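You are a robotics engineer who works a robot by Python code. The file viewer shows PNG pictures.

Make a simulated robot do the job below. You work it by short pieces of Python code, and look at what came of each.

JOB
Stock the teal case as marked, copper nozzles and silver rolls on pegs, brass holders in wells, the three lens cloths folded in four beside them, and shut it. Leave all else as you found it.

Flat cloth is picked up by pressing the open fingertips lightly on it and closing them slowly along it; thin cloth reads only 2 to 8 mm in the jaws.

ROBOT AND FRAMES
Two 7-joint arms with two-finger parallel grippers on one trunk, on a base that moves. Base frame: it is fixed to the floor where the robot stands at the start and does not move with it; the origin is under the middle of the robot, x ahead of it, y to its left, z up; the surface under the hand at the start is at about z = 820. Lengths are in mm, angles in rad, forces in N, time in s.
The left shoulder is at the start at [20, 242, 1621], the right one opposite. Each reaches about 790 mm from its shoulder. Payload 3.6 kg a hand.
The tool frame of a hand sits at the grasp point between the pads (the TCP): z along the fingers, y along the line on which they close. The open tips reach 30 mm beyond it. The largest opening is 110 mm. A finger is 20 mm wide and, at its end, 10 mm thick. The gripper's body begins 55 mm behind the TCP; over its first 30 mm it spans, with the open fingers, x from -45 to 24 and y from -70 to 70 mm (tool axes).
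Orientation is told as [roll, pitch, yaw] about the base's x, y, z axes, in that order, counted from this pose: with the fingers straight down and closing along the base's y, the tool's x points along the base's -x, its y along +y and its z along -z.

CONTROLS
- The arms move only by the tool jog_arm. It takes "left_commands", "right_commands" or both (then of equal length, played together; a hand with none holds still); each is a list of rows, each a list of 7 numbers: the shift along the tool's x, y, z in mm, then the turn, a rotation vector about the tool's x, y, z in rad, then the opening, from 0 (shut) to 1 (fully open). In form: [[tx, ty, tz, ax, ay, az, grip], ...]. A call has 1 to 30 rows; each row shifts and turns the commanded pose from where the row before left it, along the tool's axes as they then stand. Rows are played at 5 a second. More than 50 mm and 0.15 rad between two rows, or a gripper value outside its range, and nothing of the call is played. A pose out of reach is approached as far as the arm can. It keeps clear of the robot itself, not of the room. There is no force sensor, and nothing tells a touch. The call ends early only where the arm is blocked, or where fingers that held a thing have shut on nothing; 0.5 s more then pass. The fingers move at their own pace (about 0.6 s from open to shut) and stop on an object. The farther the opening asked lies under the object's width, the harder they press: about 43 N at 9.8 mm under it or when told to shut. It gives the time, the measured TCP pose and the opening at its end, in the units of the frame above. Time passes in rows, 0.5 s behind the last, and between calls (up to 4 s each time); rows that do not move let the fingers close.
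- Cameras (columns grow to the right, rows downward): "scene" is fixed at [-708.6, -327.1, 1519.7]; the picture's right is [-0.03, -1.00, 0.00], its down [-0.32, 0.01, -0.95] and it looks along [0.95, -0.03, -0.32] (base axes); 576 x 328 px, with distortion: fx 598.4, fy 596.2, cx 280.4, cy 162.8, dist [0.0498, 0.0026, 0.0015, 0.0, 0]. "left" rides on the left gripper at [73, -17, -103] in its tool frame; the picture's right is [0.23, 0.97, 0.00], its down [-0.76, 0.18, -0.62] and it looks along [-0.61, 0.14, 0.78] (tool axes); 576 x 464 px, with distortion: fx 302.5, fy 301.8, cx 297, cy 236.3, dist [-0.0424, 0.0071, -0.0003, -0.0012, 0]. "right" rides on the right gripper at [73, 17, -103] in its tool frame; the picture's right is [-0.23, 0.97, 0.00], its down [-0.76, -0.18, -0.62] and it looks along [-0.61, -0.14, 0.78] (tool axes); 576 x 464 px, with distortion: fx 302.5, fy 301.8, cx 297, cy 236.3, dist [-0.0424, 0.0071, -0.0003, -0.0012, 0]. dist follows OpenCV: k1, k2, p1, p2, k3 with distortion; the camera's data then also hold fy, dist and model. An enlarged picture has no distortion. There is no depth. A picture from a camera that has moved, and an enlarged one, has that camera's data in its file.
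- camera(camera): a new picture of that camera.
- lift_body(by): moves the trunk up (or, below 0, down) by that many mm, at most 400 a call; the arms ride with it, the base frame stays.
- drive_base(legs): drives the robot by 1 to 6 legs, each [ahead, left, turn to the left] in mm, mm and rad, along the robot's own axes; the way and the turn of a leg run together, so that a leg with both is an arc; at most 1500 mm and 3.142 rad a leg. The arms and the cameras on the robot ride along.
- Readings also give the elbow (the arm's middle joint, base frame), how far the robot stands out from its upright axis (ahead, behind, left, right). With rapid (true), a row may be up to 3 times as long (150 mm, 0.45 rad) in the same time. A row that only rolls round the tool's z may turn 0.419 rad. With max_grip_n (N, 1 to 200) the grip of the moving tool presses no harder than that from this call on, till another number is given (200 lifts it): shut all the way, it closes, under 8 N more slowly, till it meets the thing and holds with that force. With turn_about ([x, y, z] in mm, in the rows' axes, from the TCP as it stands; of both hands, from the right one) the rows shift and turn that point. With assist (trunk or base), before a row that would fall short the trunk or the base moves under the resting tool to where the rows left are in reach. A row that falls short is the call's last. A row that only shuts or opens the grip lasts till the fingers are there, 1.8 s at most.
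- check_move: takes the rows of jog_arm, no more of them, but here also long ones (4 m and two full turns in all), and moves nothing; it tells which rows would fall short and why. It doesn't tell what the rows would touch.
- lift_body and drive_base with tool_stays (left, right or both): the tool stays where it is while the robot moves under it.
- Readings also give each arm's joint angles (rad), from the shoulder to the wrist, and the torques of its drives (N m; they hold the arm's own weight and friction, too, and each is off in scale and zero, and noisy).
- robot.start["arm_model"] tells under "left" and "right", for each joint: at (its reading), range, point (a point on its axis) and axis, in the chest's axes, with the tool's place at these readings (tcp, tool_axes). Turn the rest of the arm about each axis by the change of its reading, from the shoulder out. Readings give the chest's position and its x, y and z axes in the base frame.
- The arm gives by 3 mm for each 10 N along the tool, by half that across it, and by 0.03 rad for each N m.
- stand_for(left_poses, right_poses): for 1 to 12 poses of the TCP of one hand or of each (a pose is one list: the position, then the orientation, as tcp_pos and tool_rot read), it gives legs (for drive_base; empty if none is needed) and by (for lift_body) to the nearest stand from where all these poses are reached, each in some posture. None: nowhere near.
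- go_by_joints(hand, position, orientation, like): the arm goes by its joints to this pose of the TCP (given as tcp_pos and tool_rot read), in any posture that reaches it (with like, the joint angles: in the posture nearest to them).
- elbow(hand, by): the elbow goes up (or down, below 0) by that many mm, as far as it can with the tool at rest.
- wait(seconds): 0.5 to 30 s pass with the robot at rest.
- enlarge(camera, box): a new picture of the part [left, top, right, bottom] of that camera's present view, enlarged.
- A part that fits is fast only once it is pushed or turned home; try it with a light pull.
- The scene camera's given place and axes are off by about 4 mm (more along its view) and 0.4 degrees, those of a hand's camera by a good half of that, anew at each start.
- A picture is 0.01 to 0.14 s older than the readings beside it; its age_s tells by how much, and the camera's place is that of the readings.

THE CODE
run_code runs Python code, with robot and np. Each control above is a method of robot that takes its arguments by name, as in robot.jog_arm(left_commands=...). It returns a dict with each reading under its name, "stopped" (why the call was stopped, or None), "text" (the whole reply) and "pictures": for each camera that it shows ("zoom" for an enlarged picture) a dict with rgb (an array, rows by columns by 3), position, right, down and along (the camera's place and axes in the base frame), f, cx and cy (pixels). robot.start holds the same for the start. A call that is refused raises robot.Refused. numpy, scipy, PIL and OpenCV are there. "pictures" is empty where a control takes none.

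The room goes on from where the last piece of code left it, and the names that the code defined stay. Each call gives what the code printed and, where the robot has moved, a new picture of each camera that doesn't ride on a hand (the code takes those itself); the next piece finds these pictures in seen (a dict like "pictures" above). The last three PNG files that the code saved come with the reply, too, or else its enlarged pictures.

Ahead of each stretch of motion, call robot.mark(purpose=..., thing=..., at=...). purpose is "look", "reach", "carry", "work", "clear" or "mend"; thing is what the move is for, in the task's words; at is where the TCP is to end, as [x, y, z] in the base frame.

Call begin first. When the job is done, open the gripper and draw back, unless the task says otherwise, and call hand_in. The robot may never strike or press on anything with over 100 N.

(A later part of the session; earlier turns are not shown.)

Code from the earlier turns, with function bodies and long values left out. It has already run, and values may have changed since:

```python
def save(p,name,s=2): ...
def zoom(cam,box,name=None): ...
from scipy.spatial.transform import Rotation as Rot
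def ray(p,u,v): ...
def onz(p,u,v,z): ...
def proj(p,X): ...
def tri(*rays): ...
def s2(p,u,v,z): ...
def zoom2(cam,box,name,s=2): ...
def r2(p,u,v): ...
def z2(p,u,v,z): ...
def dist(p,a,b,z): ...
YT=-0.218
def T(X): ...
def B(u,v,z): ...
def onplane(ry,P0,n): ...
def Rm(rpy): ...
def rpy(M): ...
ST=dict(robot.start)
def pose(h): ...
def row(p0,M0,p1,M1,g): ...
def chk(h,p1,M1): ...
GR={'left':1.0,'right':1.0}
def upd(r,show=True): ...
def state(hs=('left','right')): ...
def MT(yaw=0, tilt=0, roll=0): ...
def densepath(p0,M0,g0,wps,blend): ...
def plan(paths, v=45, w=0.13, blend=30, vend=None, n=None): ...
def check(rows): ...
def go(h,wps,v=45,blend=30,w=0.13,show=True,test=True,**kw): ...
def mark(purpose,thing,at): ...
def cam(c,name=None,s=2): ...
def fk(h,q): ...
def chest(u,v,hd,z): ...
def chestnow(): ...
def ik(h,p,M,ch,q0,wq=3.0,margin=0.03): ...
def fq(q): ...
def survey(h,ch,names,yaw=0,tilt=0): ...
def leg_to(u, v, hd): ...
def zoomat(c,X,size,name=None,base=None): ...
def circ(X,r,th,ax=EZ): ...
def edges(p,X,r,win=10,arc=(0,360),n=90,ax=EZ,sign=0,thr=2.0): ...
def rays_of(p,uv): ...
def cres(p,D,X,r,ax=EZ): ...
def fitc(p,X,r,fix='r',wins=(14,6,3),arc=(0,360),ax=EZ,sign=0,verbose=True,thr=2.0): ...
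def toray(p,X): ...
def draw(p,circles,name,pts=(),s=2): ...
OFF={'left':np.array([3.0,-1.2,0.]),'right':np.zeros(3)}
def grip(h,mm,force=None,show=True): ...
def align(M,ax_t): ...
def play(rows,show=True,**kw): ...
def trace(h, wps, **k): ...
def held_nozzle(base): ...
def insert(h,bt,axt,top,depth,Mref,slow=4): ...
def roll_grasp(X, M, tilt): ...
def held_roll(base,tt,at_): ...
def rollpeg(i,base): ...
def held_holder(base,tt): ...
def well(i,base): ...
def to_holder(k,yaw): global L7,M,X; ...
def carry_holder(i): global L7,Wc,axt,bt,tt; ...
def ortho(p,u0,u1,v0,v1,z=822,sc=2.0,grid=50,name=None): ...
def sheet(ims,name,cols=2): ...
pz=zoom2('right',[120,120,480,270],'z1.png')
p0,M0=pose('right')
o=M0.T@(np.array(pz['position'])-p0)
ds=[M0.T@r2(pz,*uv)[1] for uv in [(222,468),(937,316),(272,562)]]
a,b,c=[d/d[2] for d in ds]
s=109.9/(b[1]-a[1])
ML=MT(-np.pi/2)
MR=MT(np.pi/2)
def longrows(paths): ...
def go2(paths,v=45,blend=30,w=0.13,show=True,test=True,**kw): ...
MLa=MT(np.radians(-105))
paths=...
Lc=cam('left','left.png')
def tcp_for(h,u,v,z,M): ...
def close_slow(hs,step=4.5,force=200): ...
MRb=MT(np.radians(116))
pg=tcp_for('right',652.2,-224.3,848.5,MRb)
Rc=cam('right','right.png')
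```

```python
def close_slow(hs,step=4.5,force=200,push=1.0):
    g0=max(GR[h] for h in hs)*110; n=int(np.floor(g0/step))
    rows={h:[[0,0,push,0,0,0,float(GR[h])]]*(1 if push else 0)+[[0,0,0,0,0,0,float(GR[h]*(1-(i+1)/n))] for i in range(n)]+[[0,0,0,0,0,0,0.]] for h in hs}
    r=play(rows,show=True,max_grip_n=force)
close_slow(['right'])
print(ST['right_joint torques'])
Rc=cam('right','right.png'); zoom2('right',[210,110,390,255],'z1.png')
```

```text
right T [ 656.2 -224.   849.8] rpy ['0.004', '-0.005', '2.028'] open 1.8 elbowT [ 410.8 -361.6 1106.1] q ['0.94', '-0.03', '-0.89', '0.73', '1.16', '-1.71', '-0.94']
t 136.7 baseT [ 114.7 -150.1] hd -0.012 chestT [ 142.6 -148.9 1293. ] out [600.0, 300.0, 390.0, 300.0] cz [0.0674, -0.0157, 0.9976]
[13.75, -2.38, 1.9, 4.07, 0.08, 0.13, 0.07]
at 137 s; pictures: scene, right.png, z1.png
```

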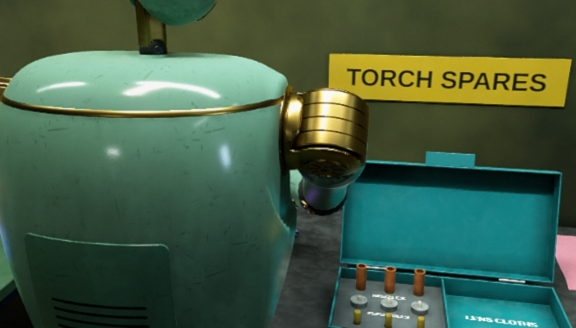

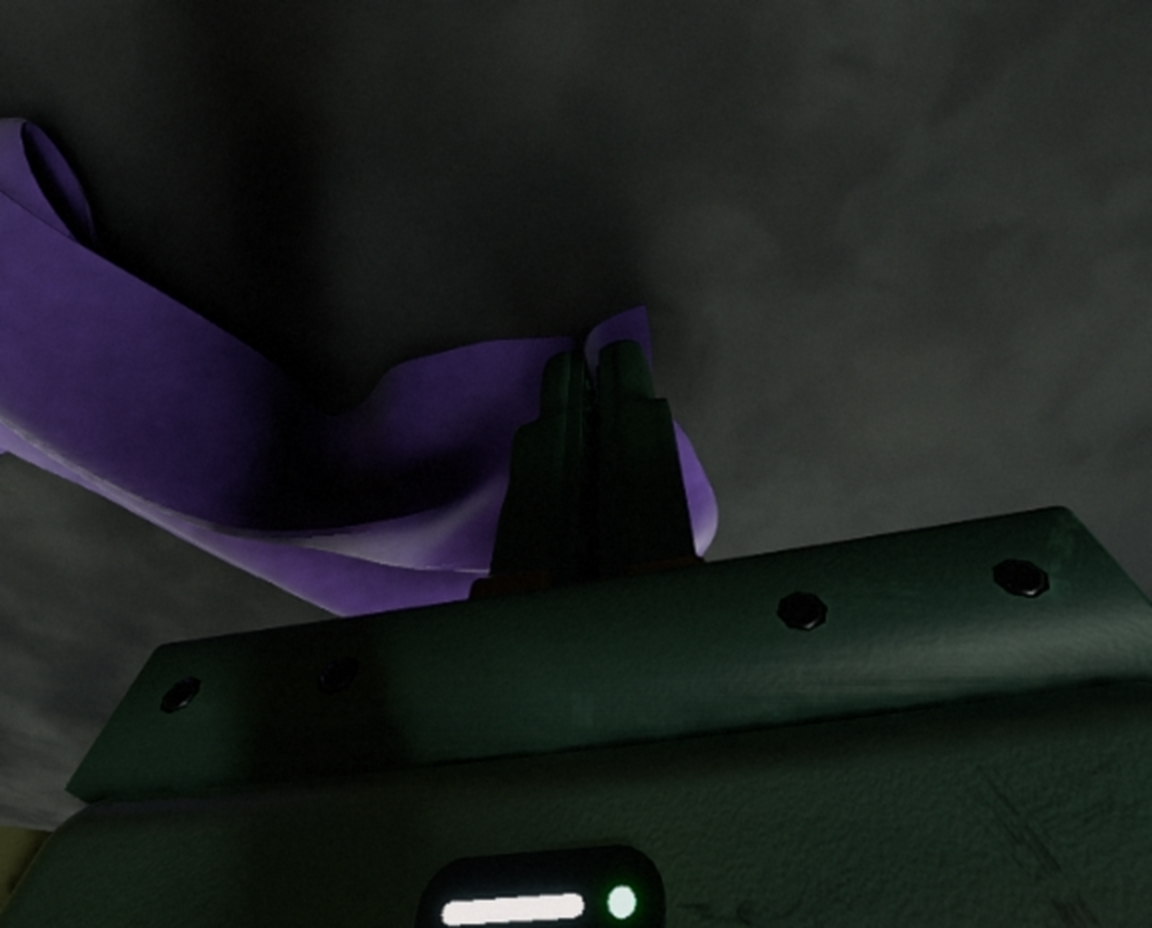

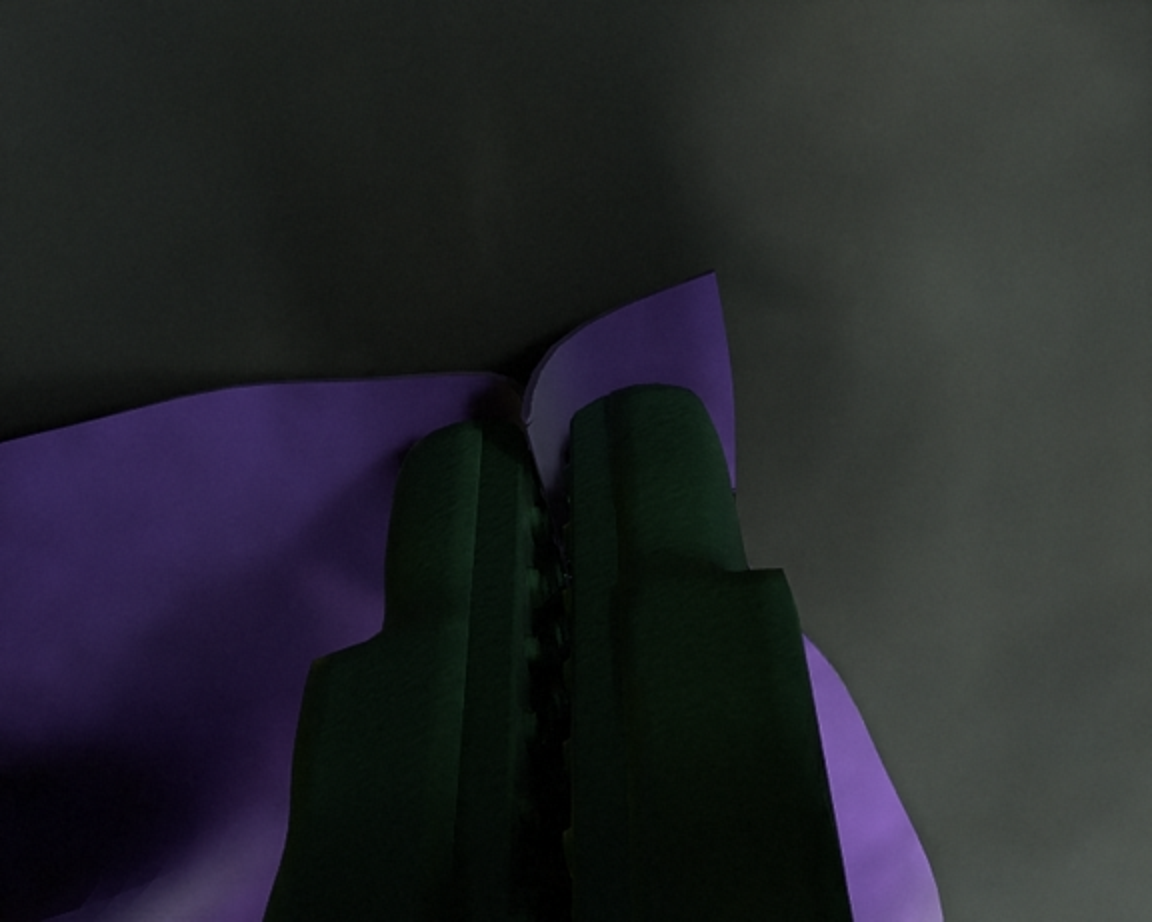

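```python
pr,Mr=pose('right'); pl,Ml=pose('left')
mark('work','lens cloth',B(620,-266,900))
paths={'left':[(B(655,-45,920),MLa),(B(652,-88,900),MLa,35/110)],
'right':[(pr+[0,0,22]+B(-6,-10,0),MT(np.radians(110))),(B(622,-266,900),MT(np.radians(98)))]}
go2(paths,v=20,blend=15)
Lc=cam('left','left.png'); Rc=cam('right','right.png')
sheet([ortho(p,570,850,-310,-30,z=z) for p,z in ((Lc,820),(Rc,822))],'z1.png')
```

```text
left T [651.8 -87.1 900.1] rpy ['0.002', '0.002', '-1.838'] open 34.7 elbowT [ 455.1  108.9 1174.1] q ['1.26', '0.15', '-1.58', '0.99', '1.74', '-1.55', '-0.49']
right T [ 620.4 -266.   897.6] rpy ['-0.004', '0.002', '1.711'] open 1.8 elbowT [ 380.9 -428.8 1073.1] q ['0.79', '0.18', '-0.79', '1.27', '1.33', '-2.11', '-0.33']
t 138.3 baseT [ 114.7 -150.1] hd -0.012 chestT [ 142.9 -148.6 1292.6] out [590.0, 300.0, 330.0, 350.0] cz [0.068, -0.0158, 0.9976]
at 138 s; pictures: scene, left.png, right.png, z1.png
```

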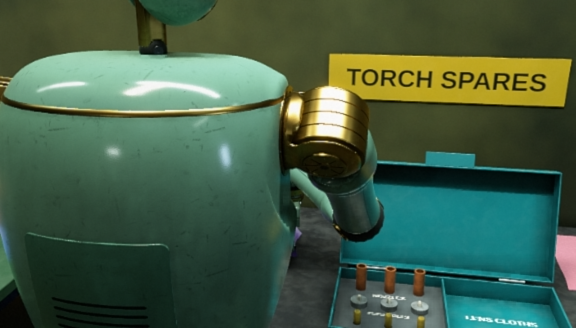

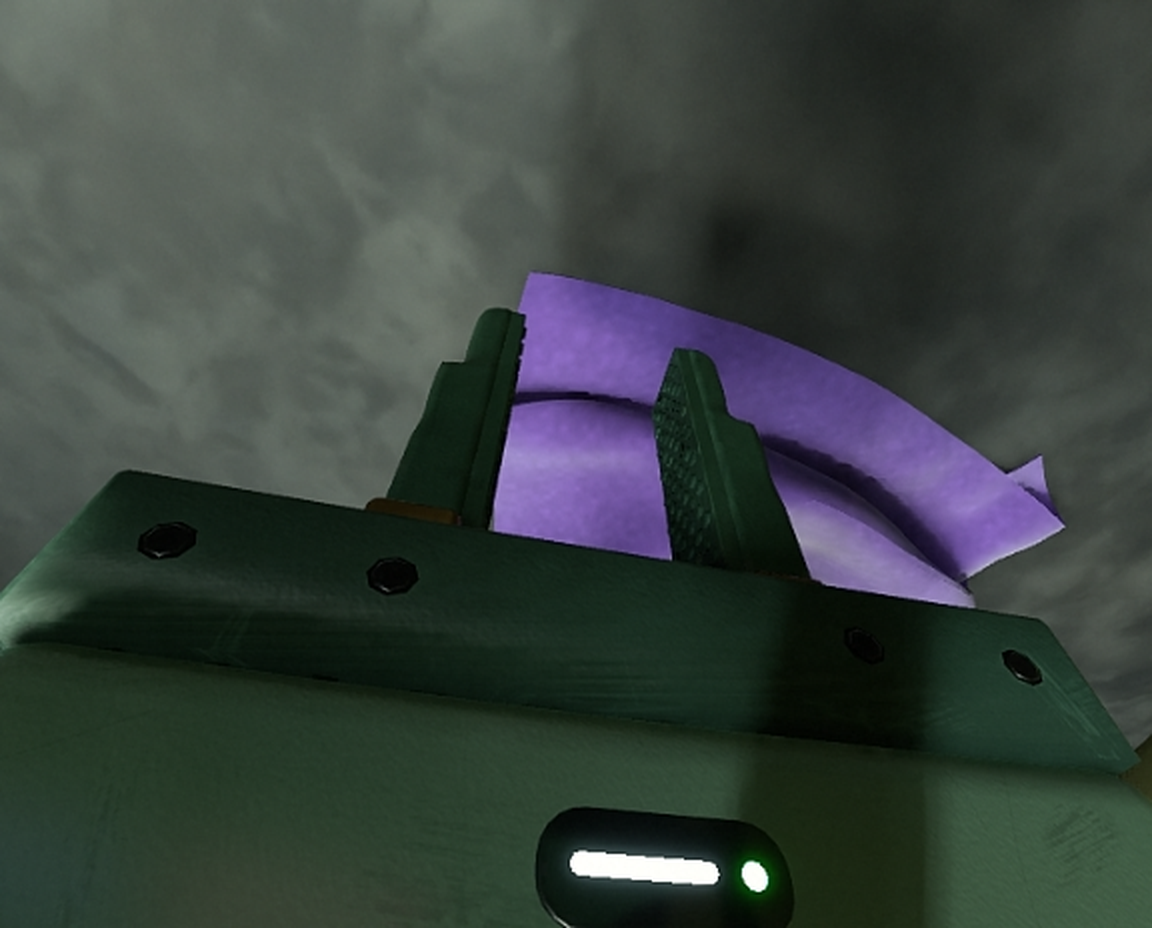

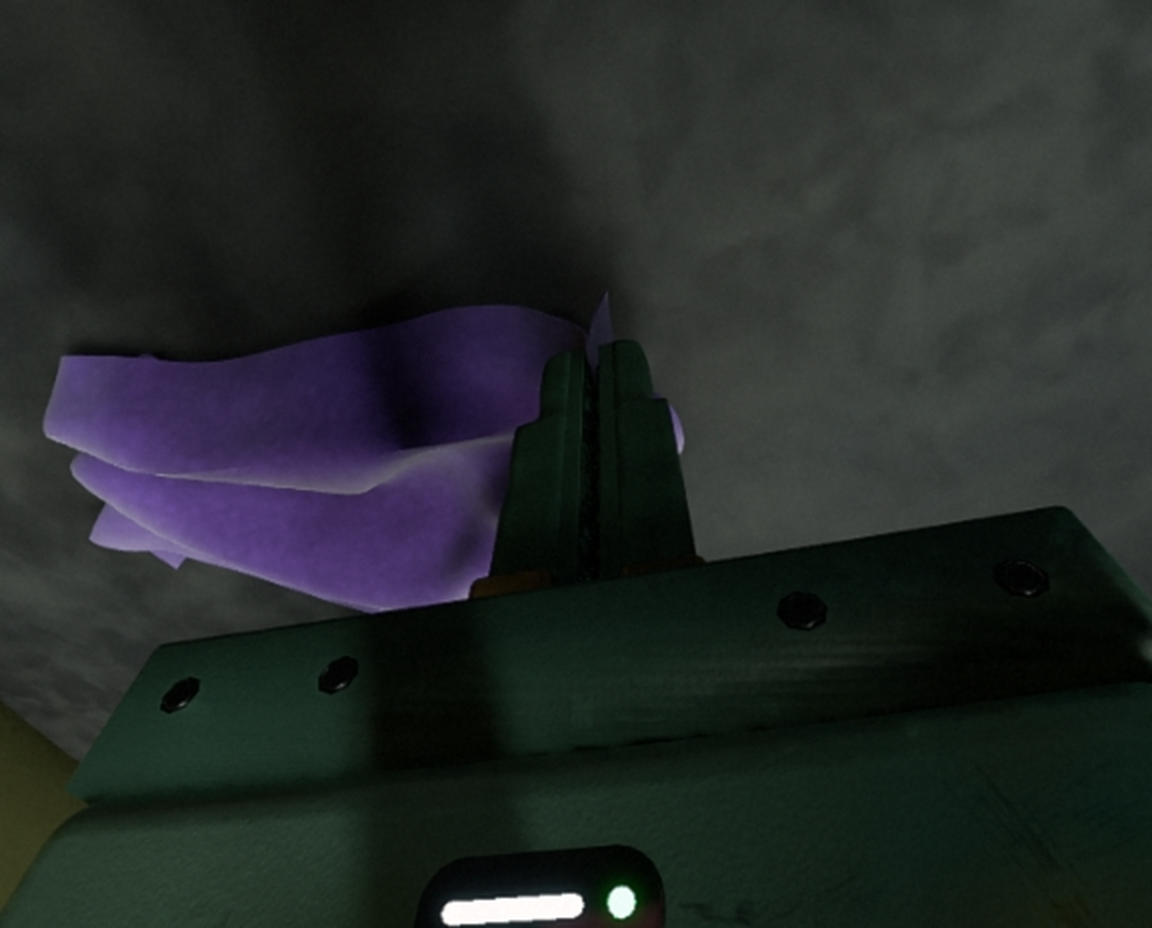

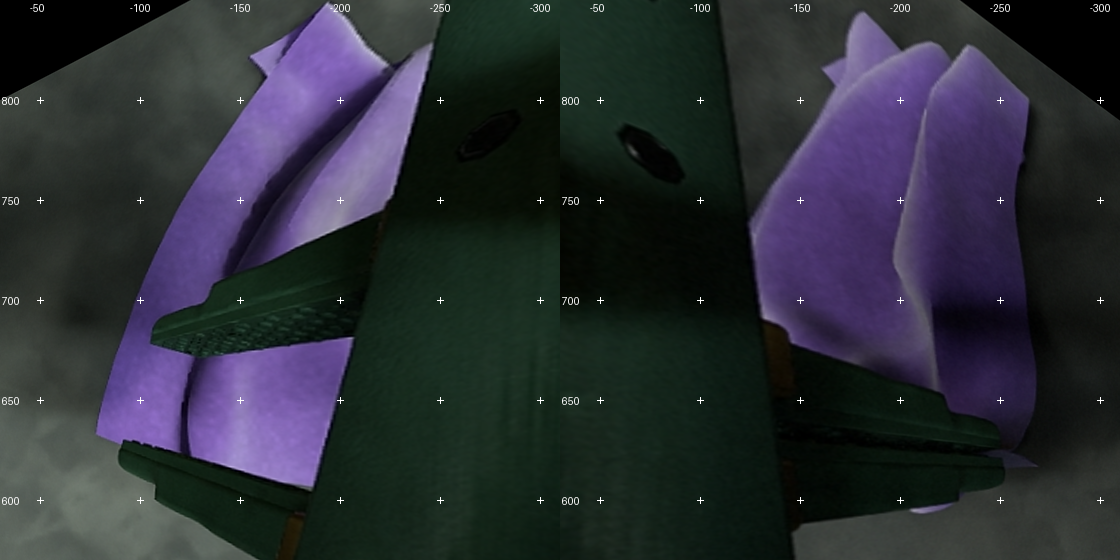

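```python
pg=tcp_for('left',656.0,-99.8,847.3,MLa)
mark('reach','lens cloth',pg)
print(ST['left_joint torques'])
go('left',[(pg+[0,0,12],MLa),(pg,MLa)],v=[22,5],blend=3)
print(T(pg),ST['left_joint torques'])
lag=pose('left')[0][2]-pg[2]; print('lag',lag)
close_slow(['left'],push=float(np.clip(2.6-lag,0.3,2.5)))
print(ST['left_joint torques'])
Lc=cam('left','left.png'); zoom2('left',[210,110,390,255],'z1.png')
```

```text
[13.86, -0.57, 4.19, 1.52, -0.16, 0.07, 0.07]
left T [ 657.1 -102.9  853. ] rpy ['0.004', '0.004', '-1.831'] open 34.7 elbowT [ 443.1   58.3 1150.9] q ['1.17', '-0.01', '-1.57', '0.67', '1.67', '-1.44', '-0.67']
t 139.8 baseT [ 114.7 -150.1] hd -0.012 chestT [ 141.5 -148.5 1293.2] out [600.0, 300.0, 300.0, 350.0] cz [0.0665, -0.0154, 0.9977]
[ 656.3 -102.6  847.3] [8.78, -3.01, 1.64, 0.92, 0.0, 0.37, 0.09]
lag 5.7000000000000455
left T [ 657.6 -103.7  852.8] rpy ['0.004', '-0.005', '-1.833'] open 1.6 elbowT [ 443.1   58.3 1150.9] q ['1.17', '-0.01', '-1.56', '0.67', '1.67', '-1.44', '-0.68']
t 142.2 baseT [ 114.7 -150.1] hd -0.012 chestT [ 141.8 -148.9 1293. ] out [600.0, 300.0, 300.0, 350.0] cz [0.0668, -0.0158, 0.9976]
[9.06, 0.18, 0.98, 0.3, -0.33, -0.04, 0.13]
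at 142 s; pictures: scene, left.png, z1.png
```

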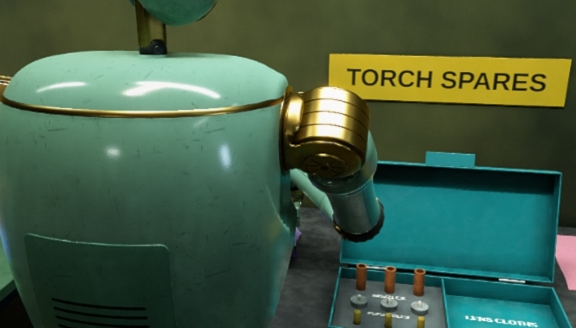

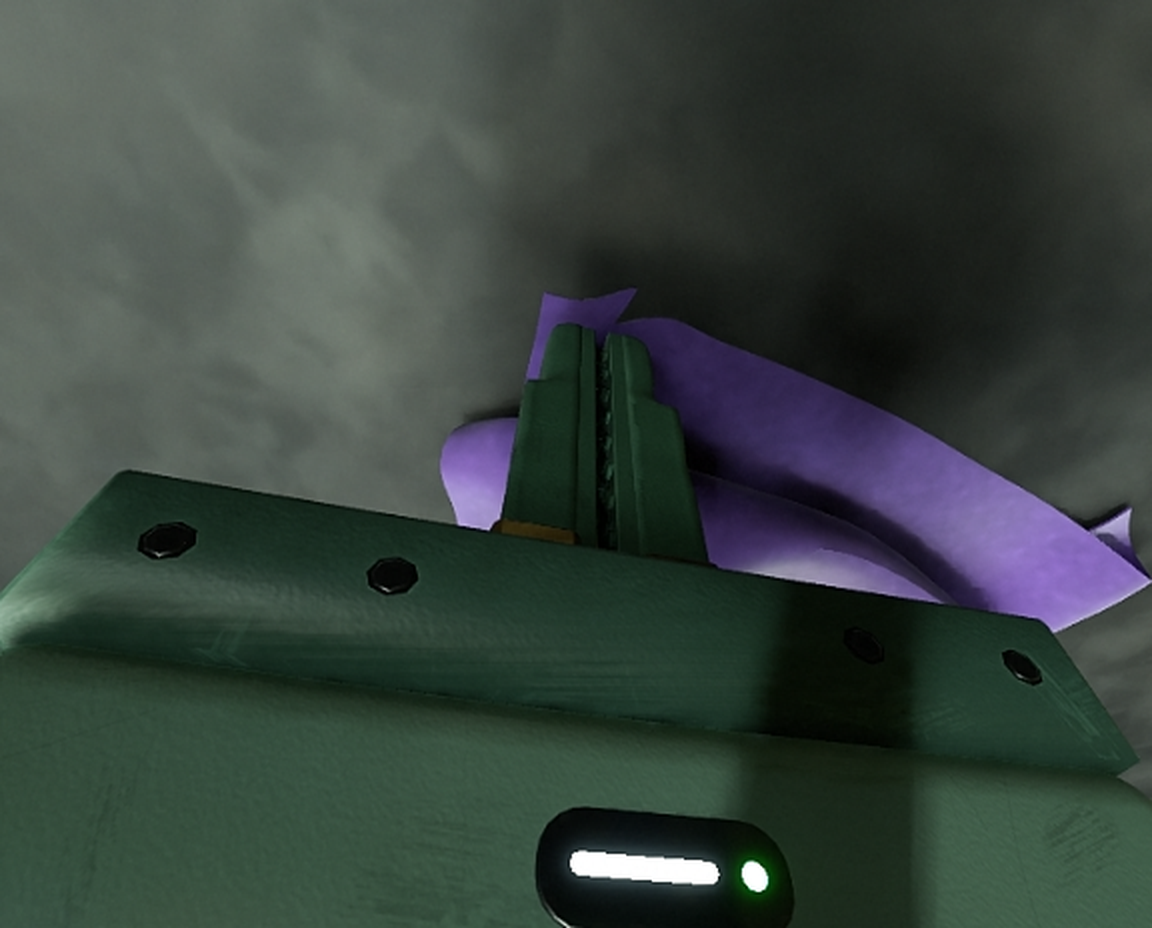

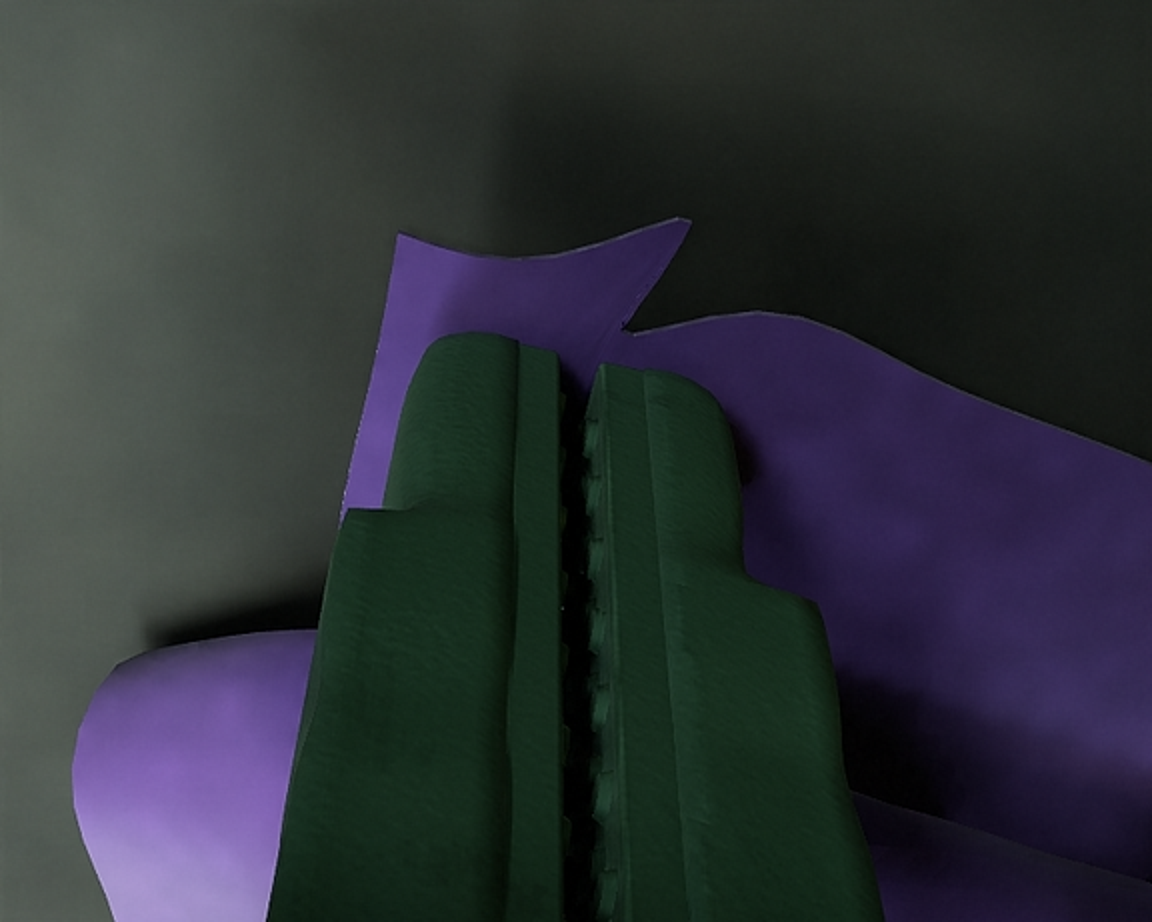

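```python
CMD={'left':(pg-[0,0,0.3],MLa),'right':None}; CONTACT={'left':True,'right':False}
def meas(h): return np.array(ST[h+'_tcp_pos'],float),Rm(ST[h+'_tool_rot'])
def pose(h): return (CMD[h][0].copy(),CMD[h][1].copy()) if CONTACT[h] else meas(h)
def state(hs=('left','right')):
    for h in hs:
        p,M=meas(h); a=rpy(M)
        print(h,'T',T(p),'rpy',['%.3f'%x for x in (a[0],a[1],a[2]-YT)],'open',ST[h+'_opening'],'lag',(T(p-CMD[h][0]) if CMD[h] else None),'elbowT',T(ST[h+'_elbow']),'q',fq(ST[h+'_joint angles']))
    x,y,hd=ST['robot x, y, heading']
    print('t',ST['t'],'baseT',T([x,y,0])[:2],'hd %.3f'%(hd-YT),'chestT',T(ST['chest position']))
def play(rows,show=True,**kw):
    N=len(next(iter(rows.values()))); r=None
    cur={h:pose(h) for h in rows}
    for i in range(0,N,30):
        r=robot.jog_arm(**{h+'_commands':rw[i:i+30] for h,rw in rows.items()},**kw)
        for h,rw in rows.items():
            p,M=cur[h]
            for x in rw[i:i+30]: p=p+M@np.array(x[:3]); M=M@Rot.from_rotvec(x[3:6]).as_matrix(); GR[h]=x[6]
            cur[h]=CMD[h]=(p,M)
        upd(r,False)
        extra=[l for l in r['text'].split('\n') if not any(l.startswith(k) for k in ('t:','left_','right_','trunk travel','robot x','stands out','chest ')) and 'joints allow a turn' not in l]
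        if extra: print('NOTE',extra)
        if r.get('stopped') or any('out of reach' in l for l in extra):
            for h in rows: CONTACT[h]=False
            break
    if show: state(tuple(rows.keys()))
    return r
ML=MT(-np.pi/2); MR=MT(np.pi/2); VC=-130; HW=123
paths={'left':[(B(645,-80,895),MT(np.radians(-100))),(B(615,VC+HW-6,960),ML),(B(560,VC+HW,1060),ML),(B(455,VC+HW,1125),ML)],
'right':[(B(622,-264,915),MT(np.radians(95))),(B(615,VC-HW,960),MR),(B(560,VC-HW,1060),MR),(B(455,VC-HW,1125),MR)]}
mark('work','lens cloth',B(455,VC+HW,1125))
print(check(plan(paths,v=[18,25,32,30],blend=40)))
go2({h:w[:2] for h,w in paths.items()},v=[18,25],blend=25); CONTACT['left']=False
Lc=cam('left','left.png'); Rc=cam('right','right.png')
```

```text
every row is in reach
left T [615.  -13.5 959.9] rpy ['0.002', '-0.005', '-1.569'] open 1.6 lag [-0.  -0.5 -0.1] elbowT [ 443.5  213.  1211.2] q [1.36 0.50 -1.61 1.48 1.84 -1.65 -0.05]
right T [ 615.3 -251.4  959. ] rpy ['0.000', '-0.003', '1.566'] open 1.8 lag [ 0.3  1.6 -1. ] elbowT [ 394.1 -428.9 1087. ] q [0.86 0.18 -0.78 1.40 1.56 -2.38 0.07]
t 144.4 baseT [ 114.7 -150.1] hd -0.012 chestT [ 143.  -148.5 1292.6]
at 144 s; pictures: scene, left.png, right.png
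```

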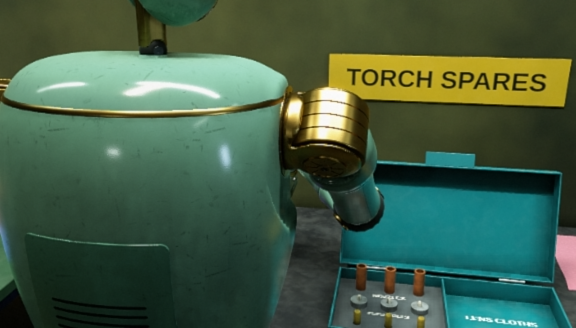

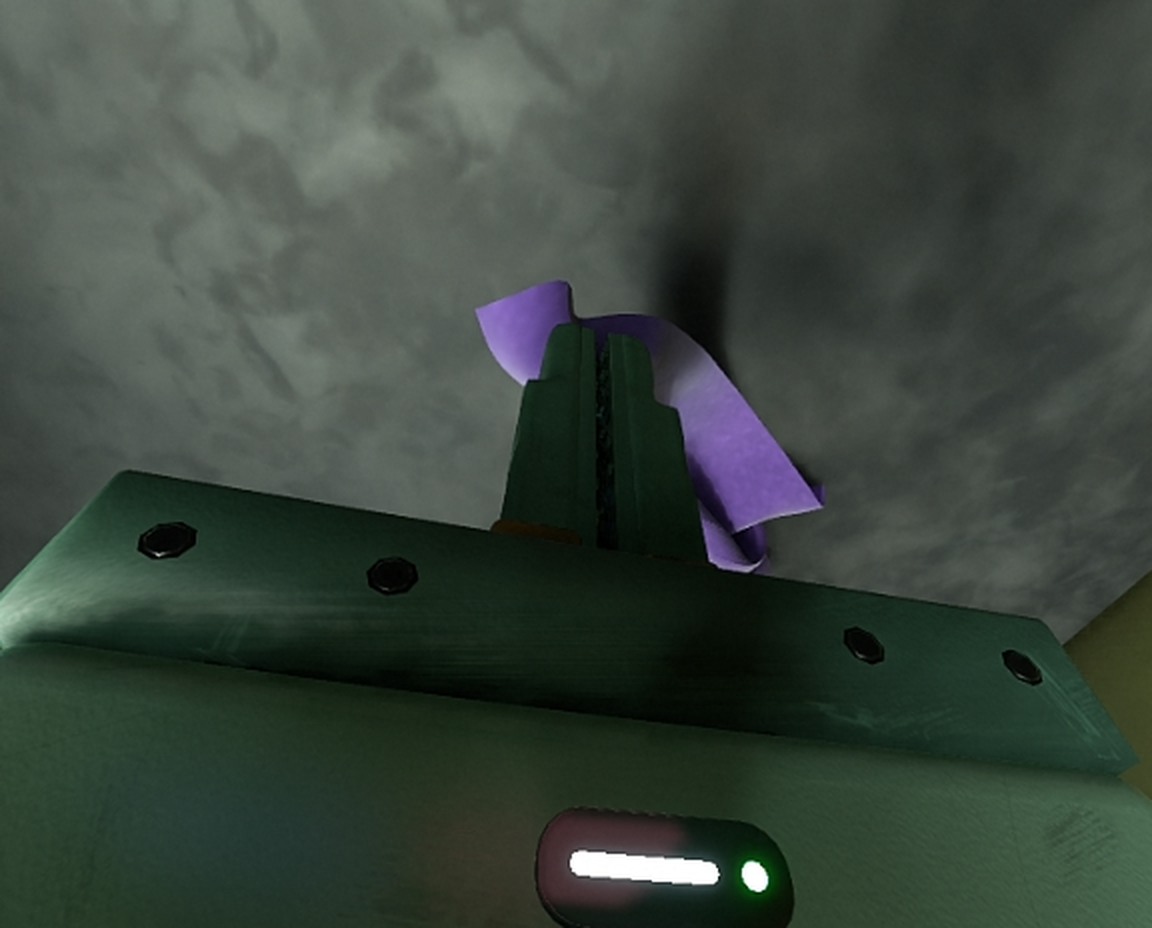

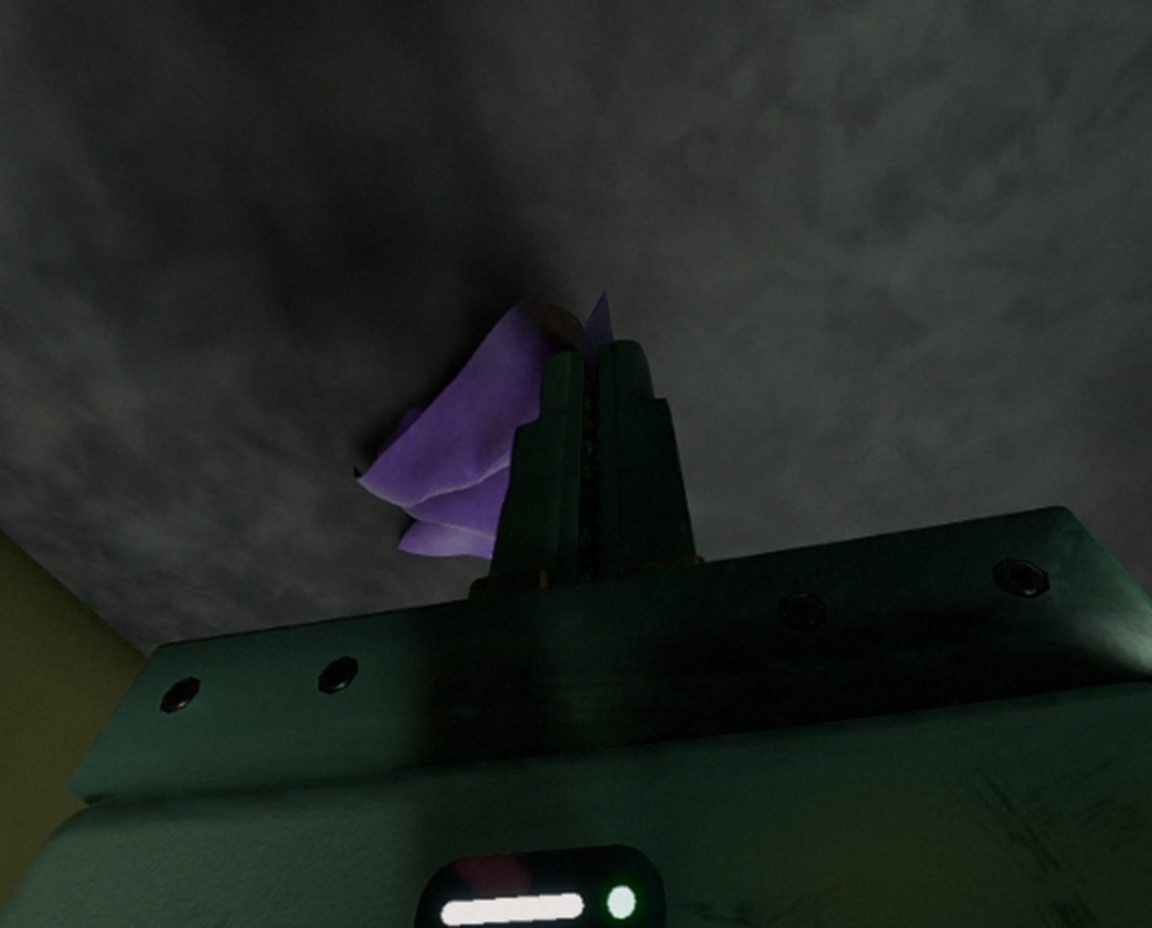

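```python
go2({h:w[2:] for h,w in paths.items()},v=[30,30],blend=50)
Lc=cam('left','left.png'); Rc=cam('right','right.png')
```

```text
left T [ 455.5   -9.  1125.9] rpy ['0.002', '-0.005', '-1.573'] open 1.6 lag [ 0.5 -2.   0.9] elbowT [ 414.5  278.2 1327.9] q [1.80 0.74 -1.65 2.27 2.25 -1.83 0.54]
right T [ 456.  -251.5 1126.2] rpy ['0.001', '-0.003', '1.567'] open 1.8 lag [1.  1.5 1.2] elbowT [ 435.8 -529.3 1236. ] q [1.41 0.54 -1.24 2.19 2.41 -2.36 0.92]
t 146.6 baseT [ 114.7 -150.1] hd -0.012 chestT [ 143.  -148.8 1292.4]
at 147 s; pictures: scene, left.png, right.png
```

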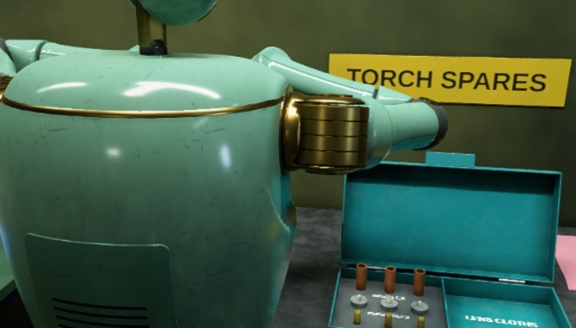

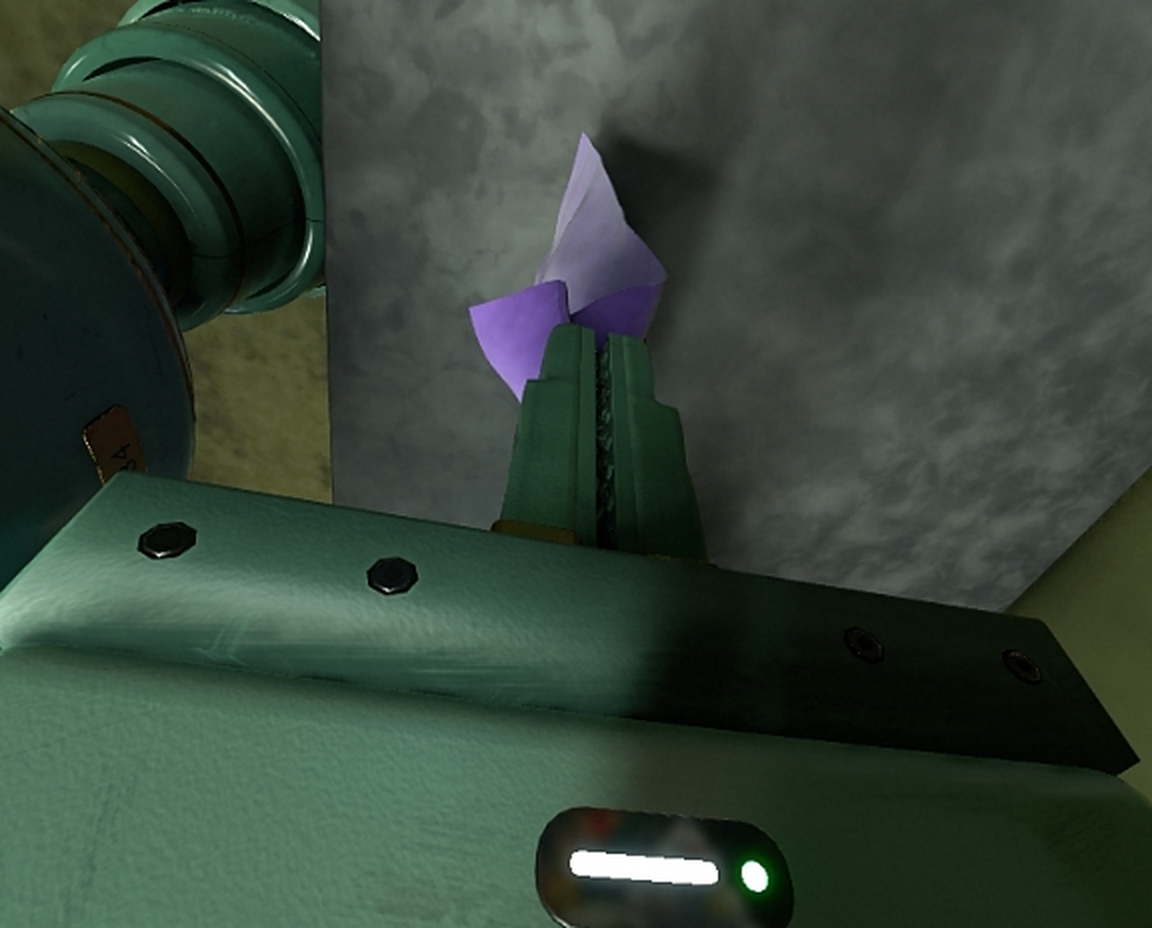

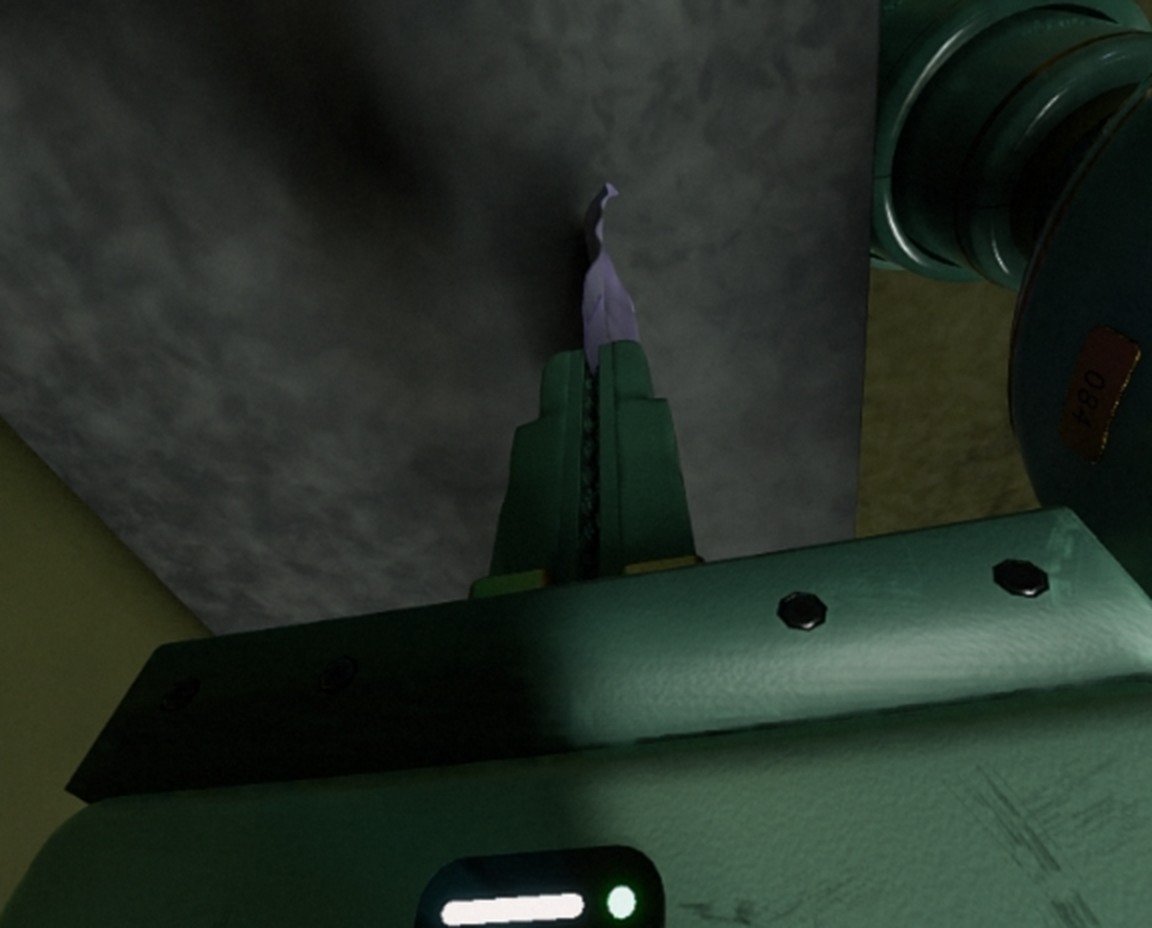

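```python
for z in (830,850,870): print(z,T(z2(Lc,583,132,z)),T(z2(Rc,610,185,z)))
zoom2('left',[215,50,365,200],'z1.png'); zoom2('right',[245,80,355,190],'z2.png')
```

```text
830 [446.5   0.9 830. ] [ 449.4 -231.7  830. ]
850 [446.1   4.1 850. ] [ 448.9 -236.3  850. ]
870 [445.8   7.3 870. ] [ 448.4 -240.9  870. ]
at 149 s; pictures: z1.png, z2.png
```

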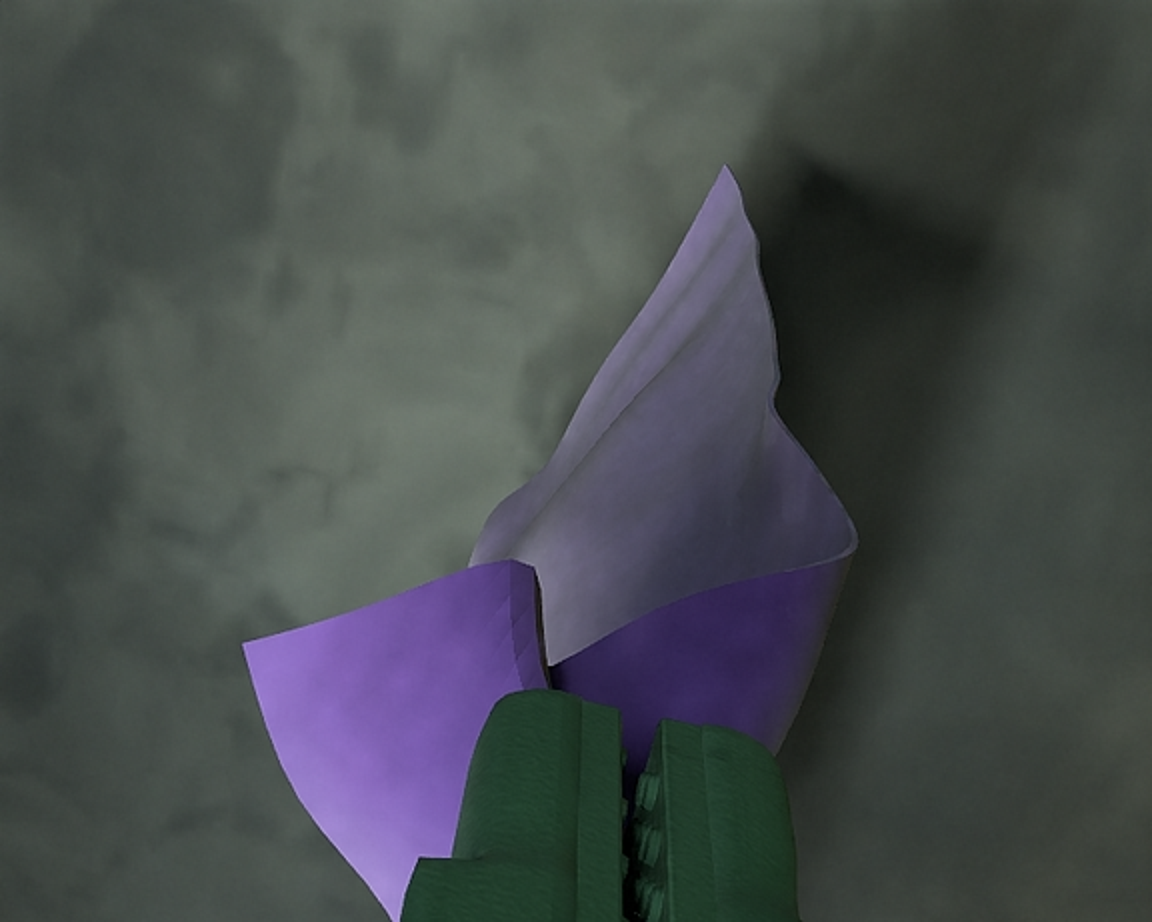

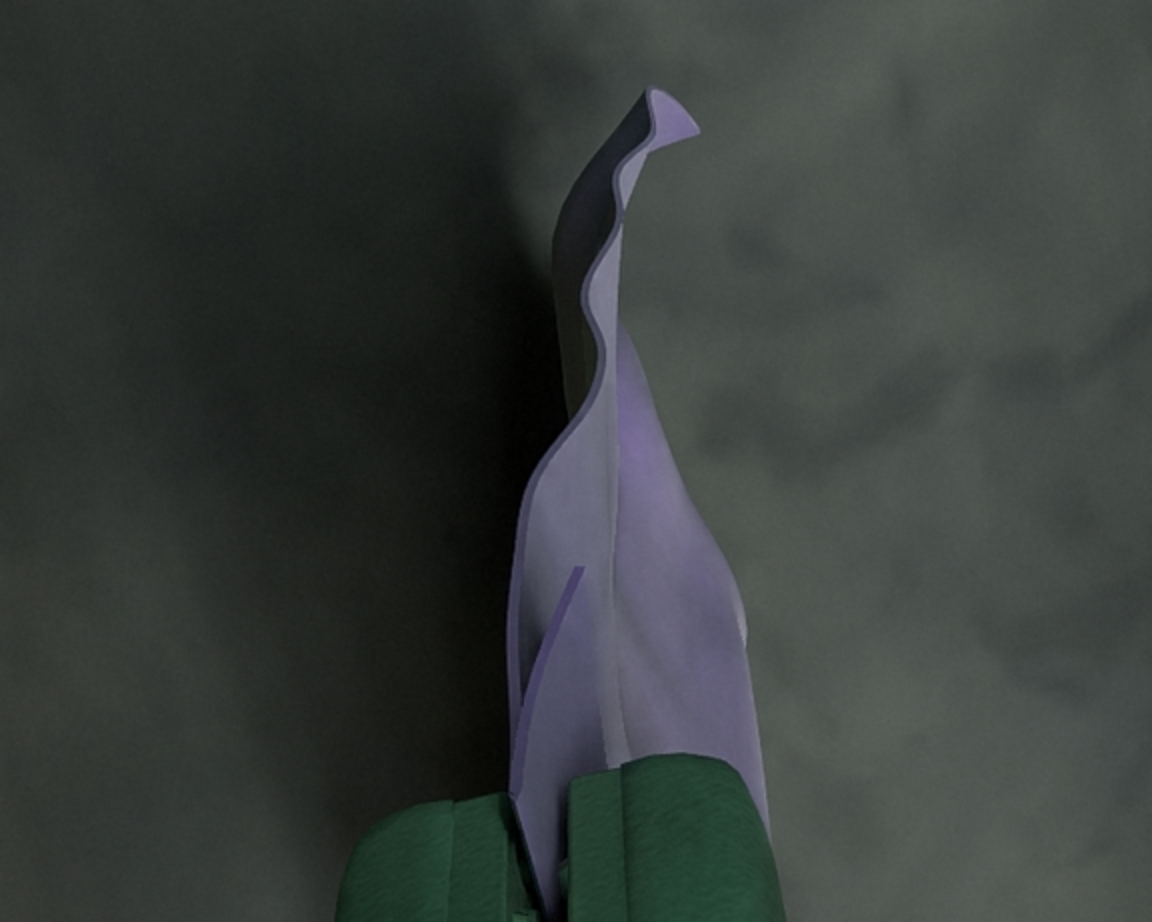

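```python
def both(uz,hw=None,vc=None):
    hw=HW if hw is None else hw; vc=VC if vc is None else vc
    return {'left':[(B(u,vc+hw,z+2),ML) for u,z in uz],'right':[(B(u,vc-hw,z),MR) for u,z in uz]}
HW=124
mark('work','lens cloth',B(630,VC+HW,952))
go2(both([(490,1092),(630,950)]),v=[12,16],blend=20)
Lc=cam('left','left.png'); Rc=cam('right','right.png')
sheet([ortho(p,400,700,-310,50,z=z,sc=1.6) for p,z in ((Lc,821),(Rc,822))],'z1.png')
```

```text
left T [628.9  -6.6 952.3] rpy ['-0.007', '-0.002', '-1.568'] open 1.6 lag [-1.1 -0.6  0.3] elbowT [ 444.7  207.1 1207.9] q [1.35 0.48 -1.61 1.40 1.84 -1.64 -0.12]
right T [ 629.  -252.6  950.9] rpy ['0.000', '-0.007', '1.578'] open 1.8 lag [-1.   1.4  0.9] elbowT [ 405.6 -434.7 1101.1] q [0.92 0.20 -0.87 1.32 1.54 -2.23 -0.04]
t 153.0 baseT [ 114.7 -150.1] hd -0.012 chestT [ 143.3 -148.7 1292.4]
at 153 s; pictures: scene, left.png, right.png, z1.png
```

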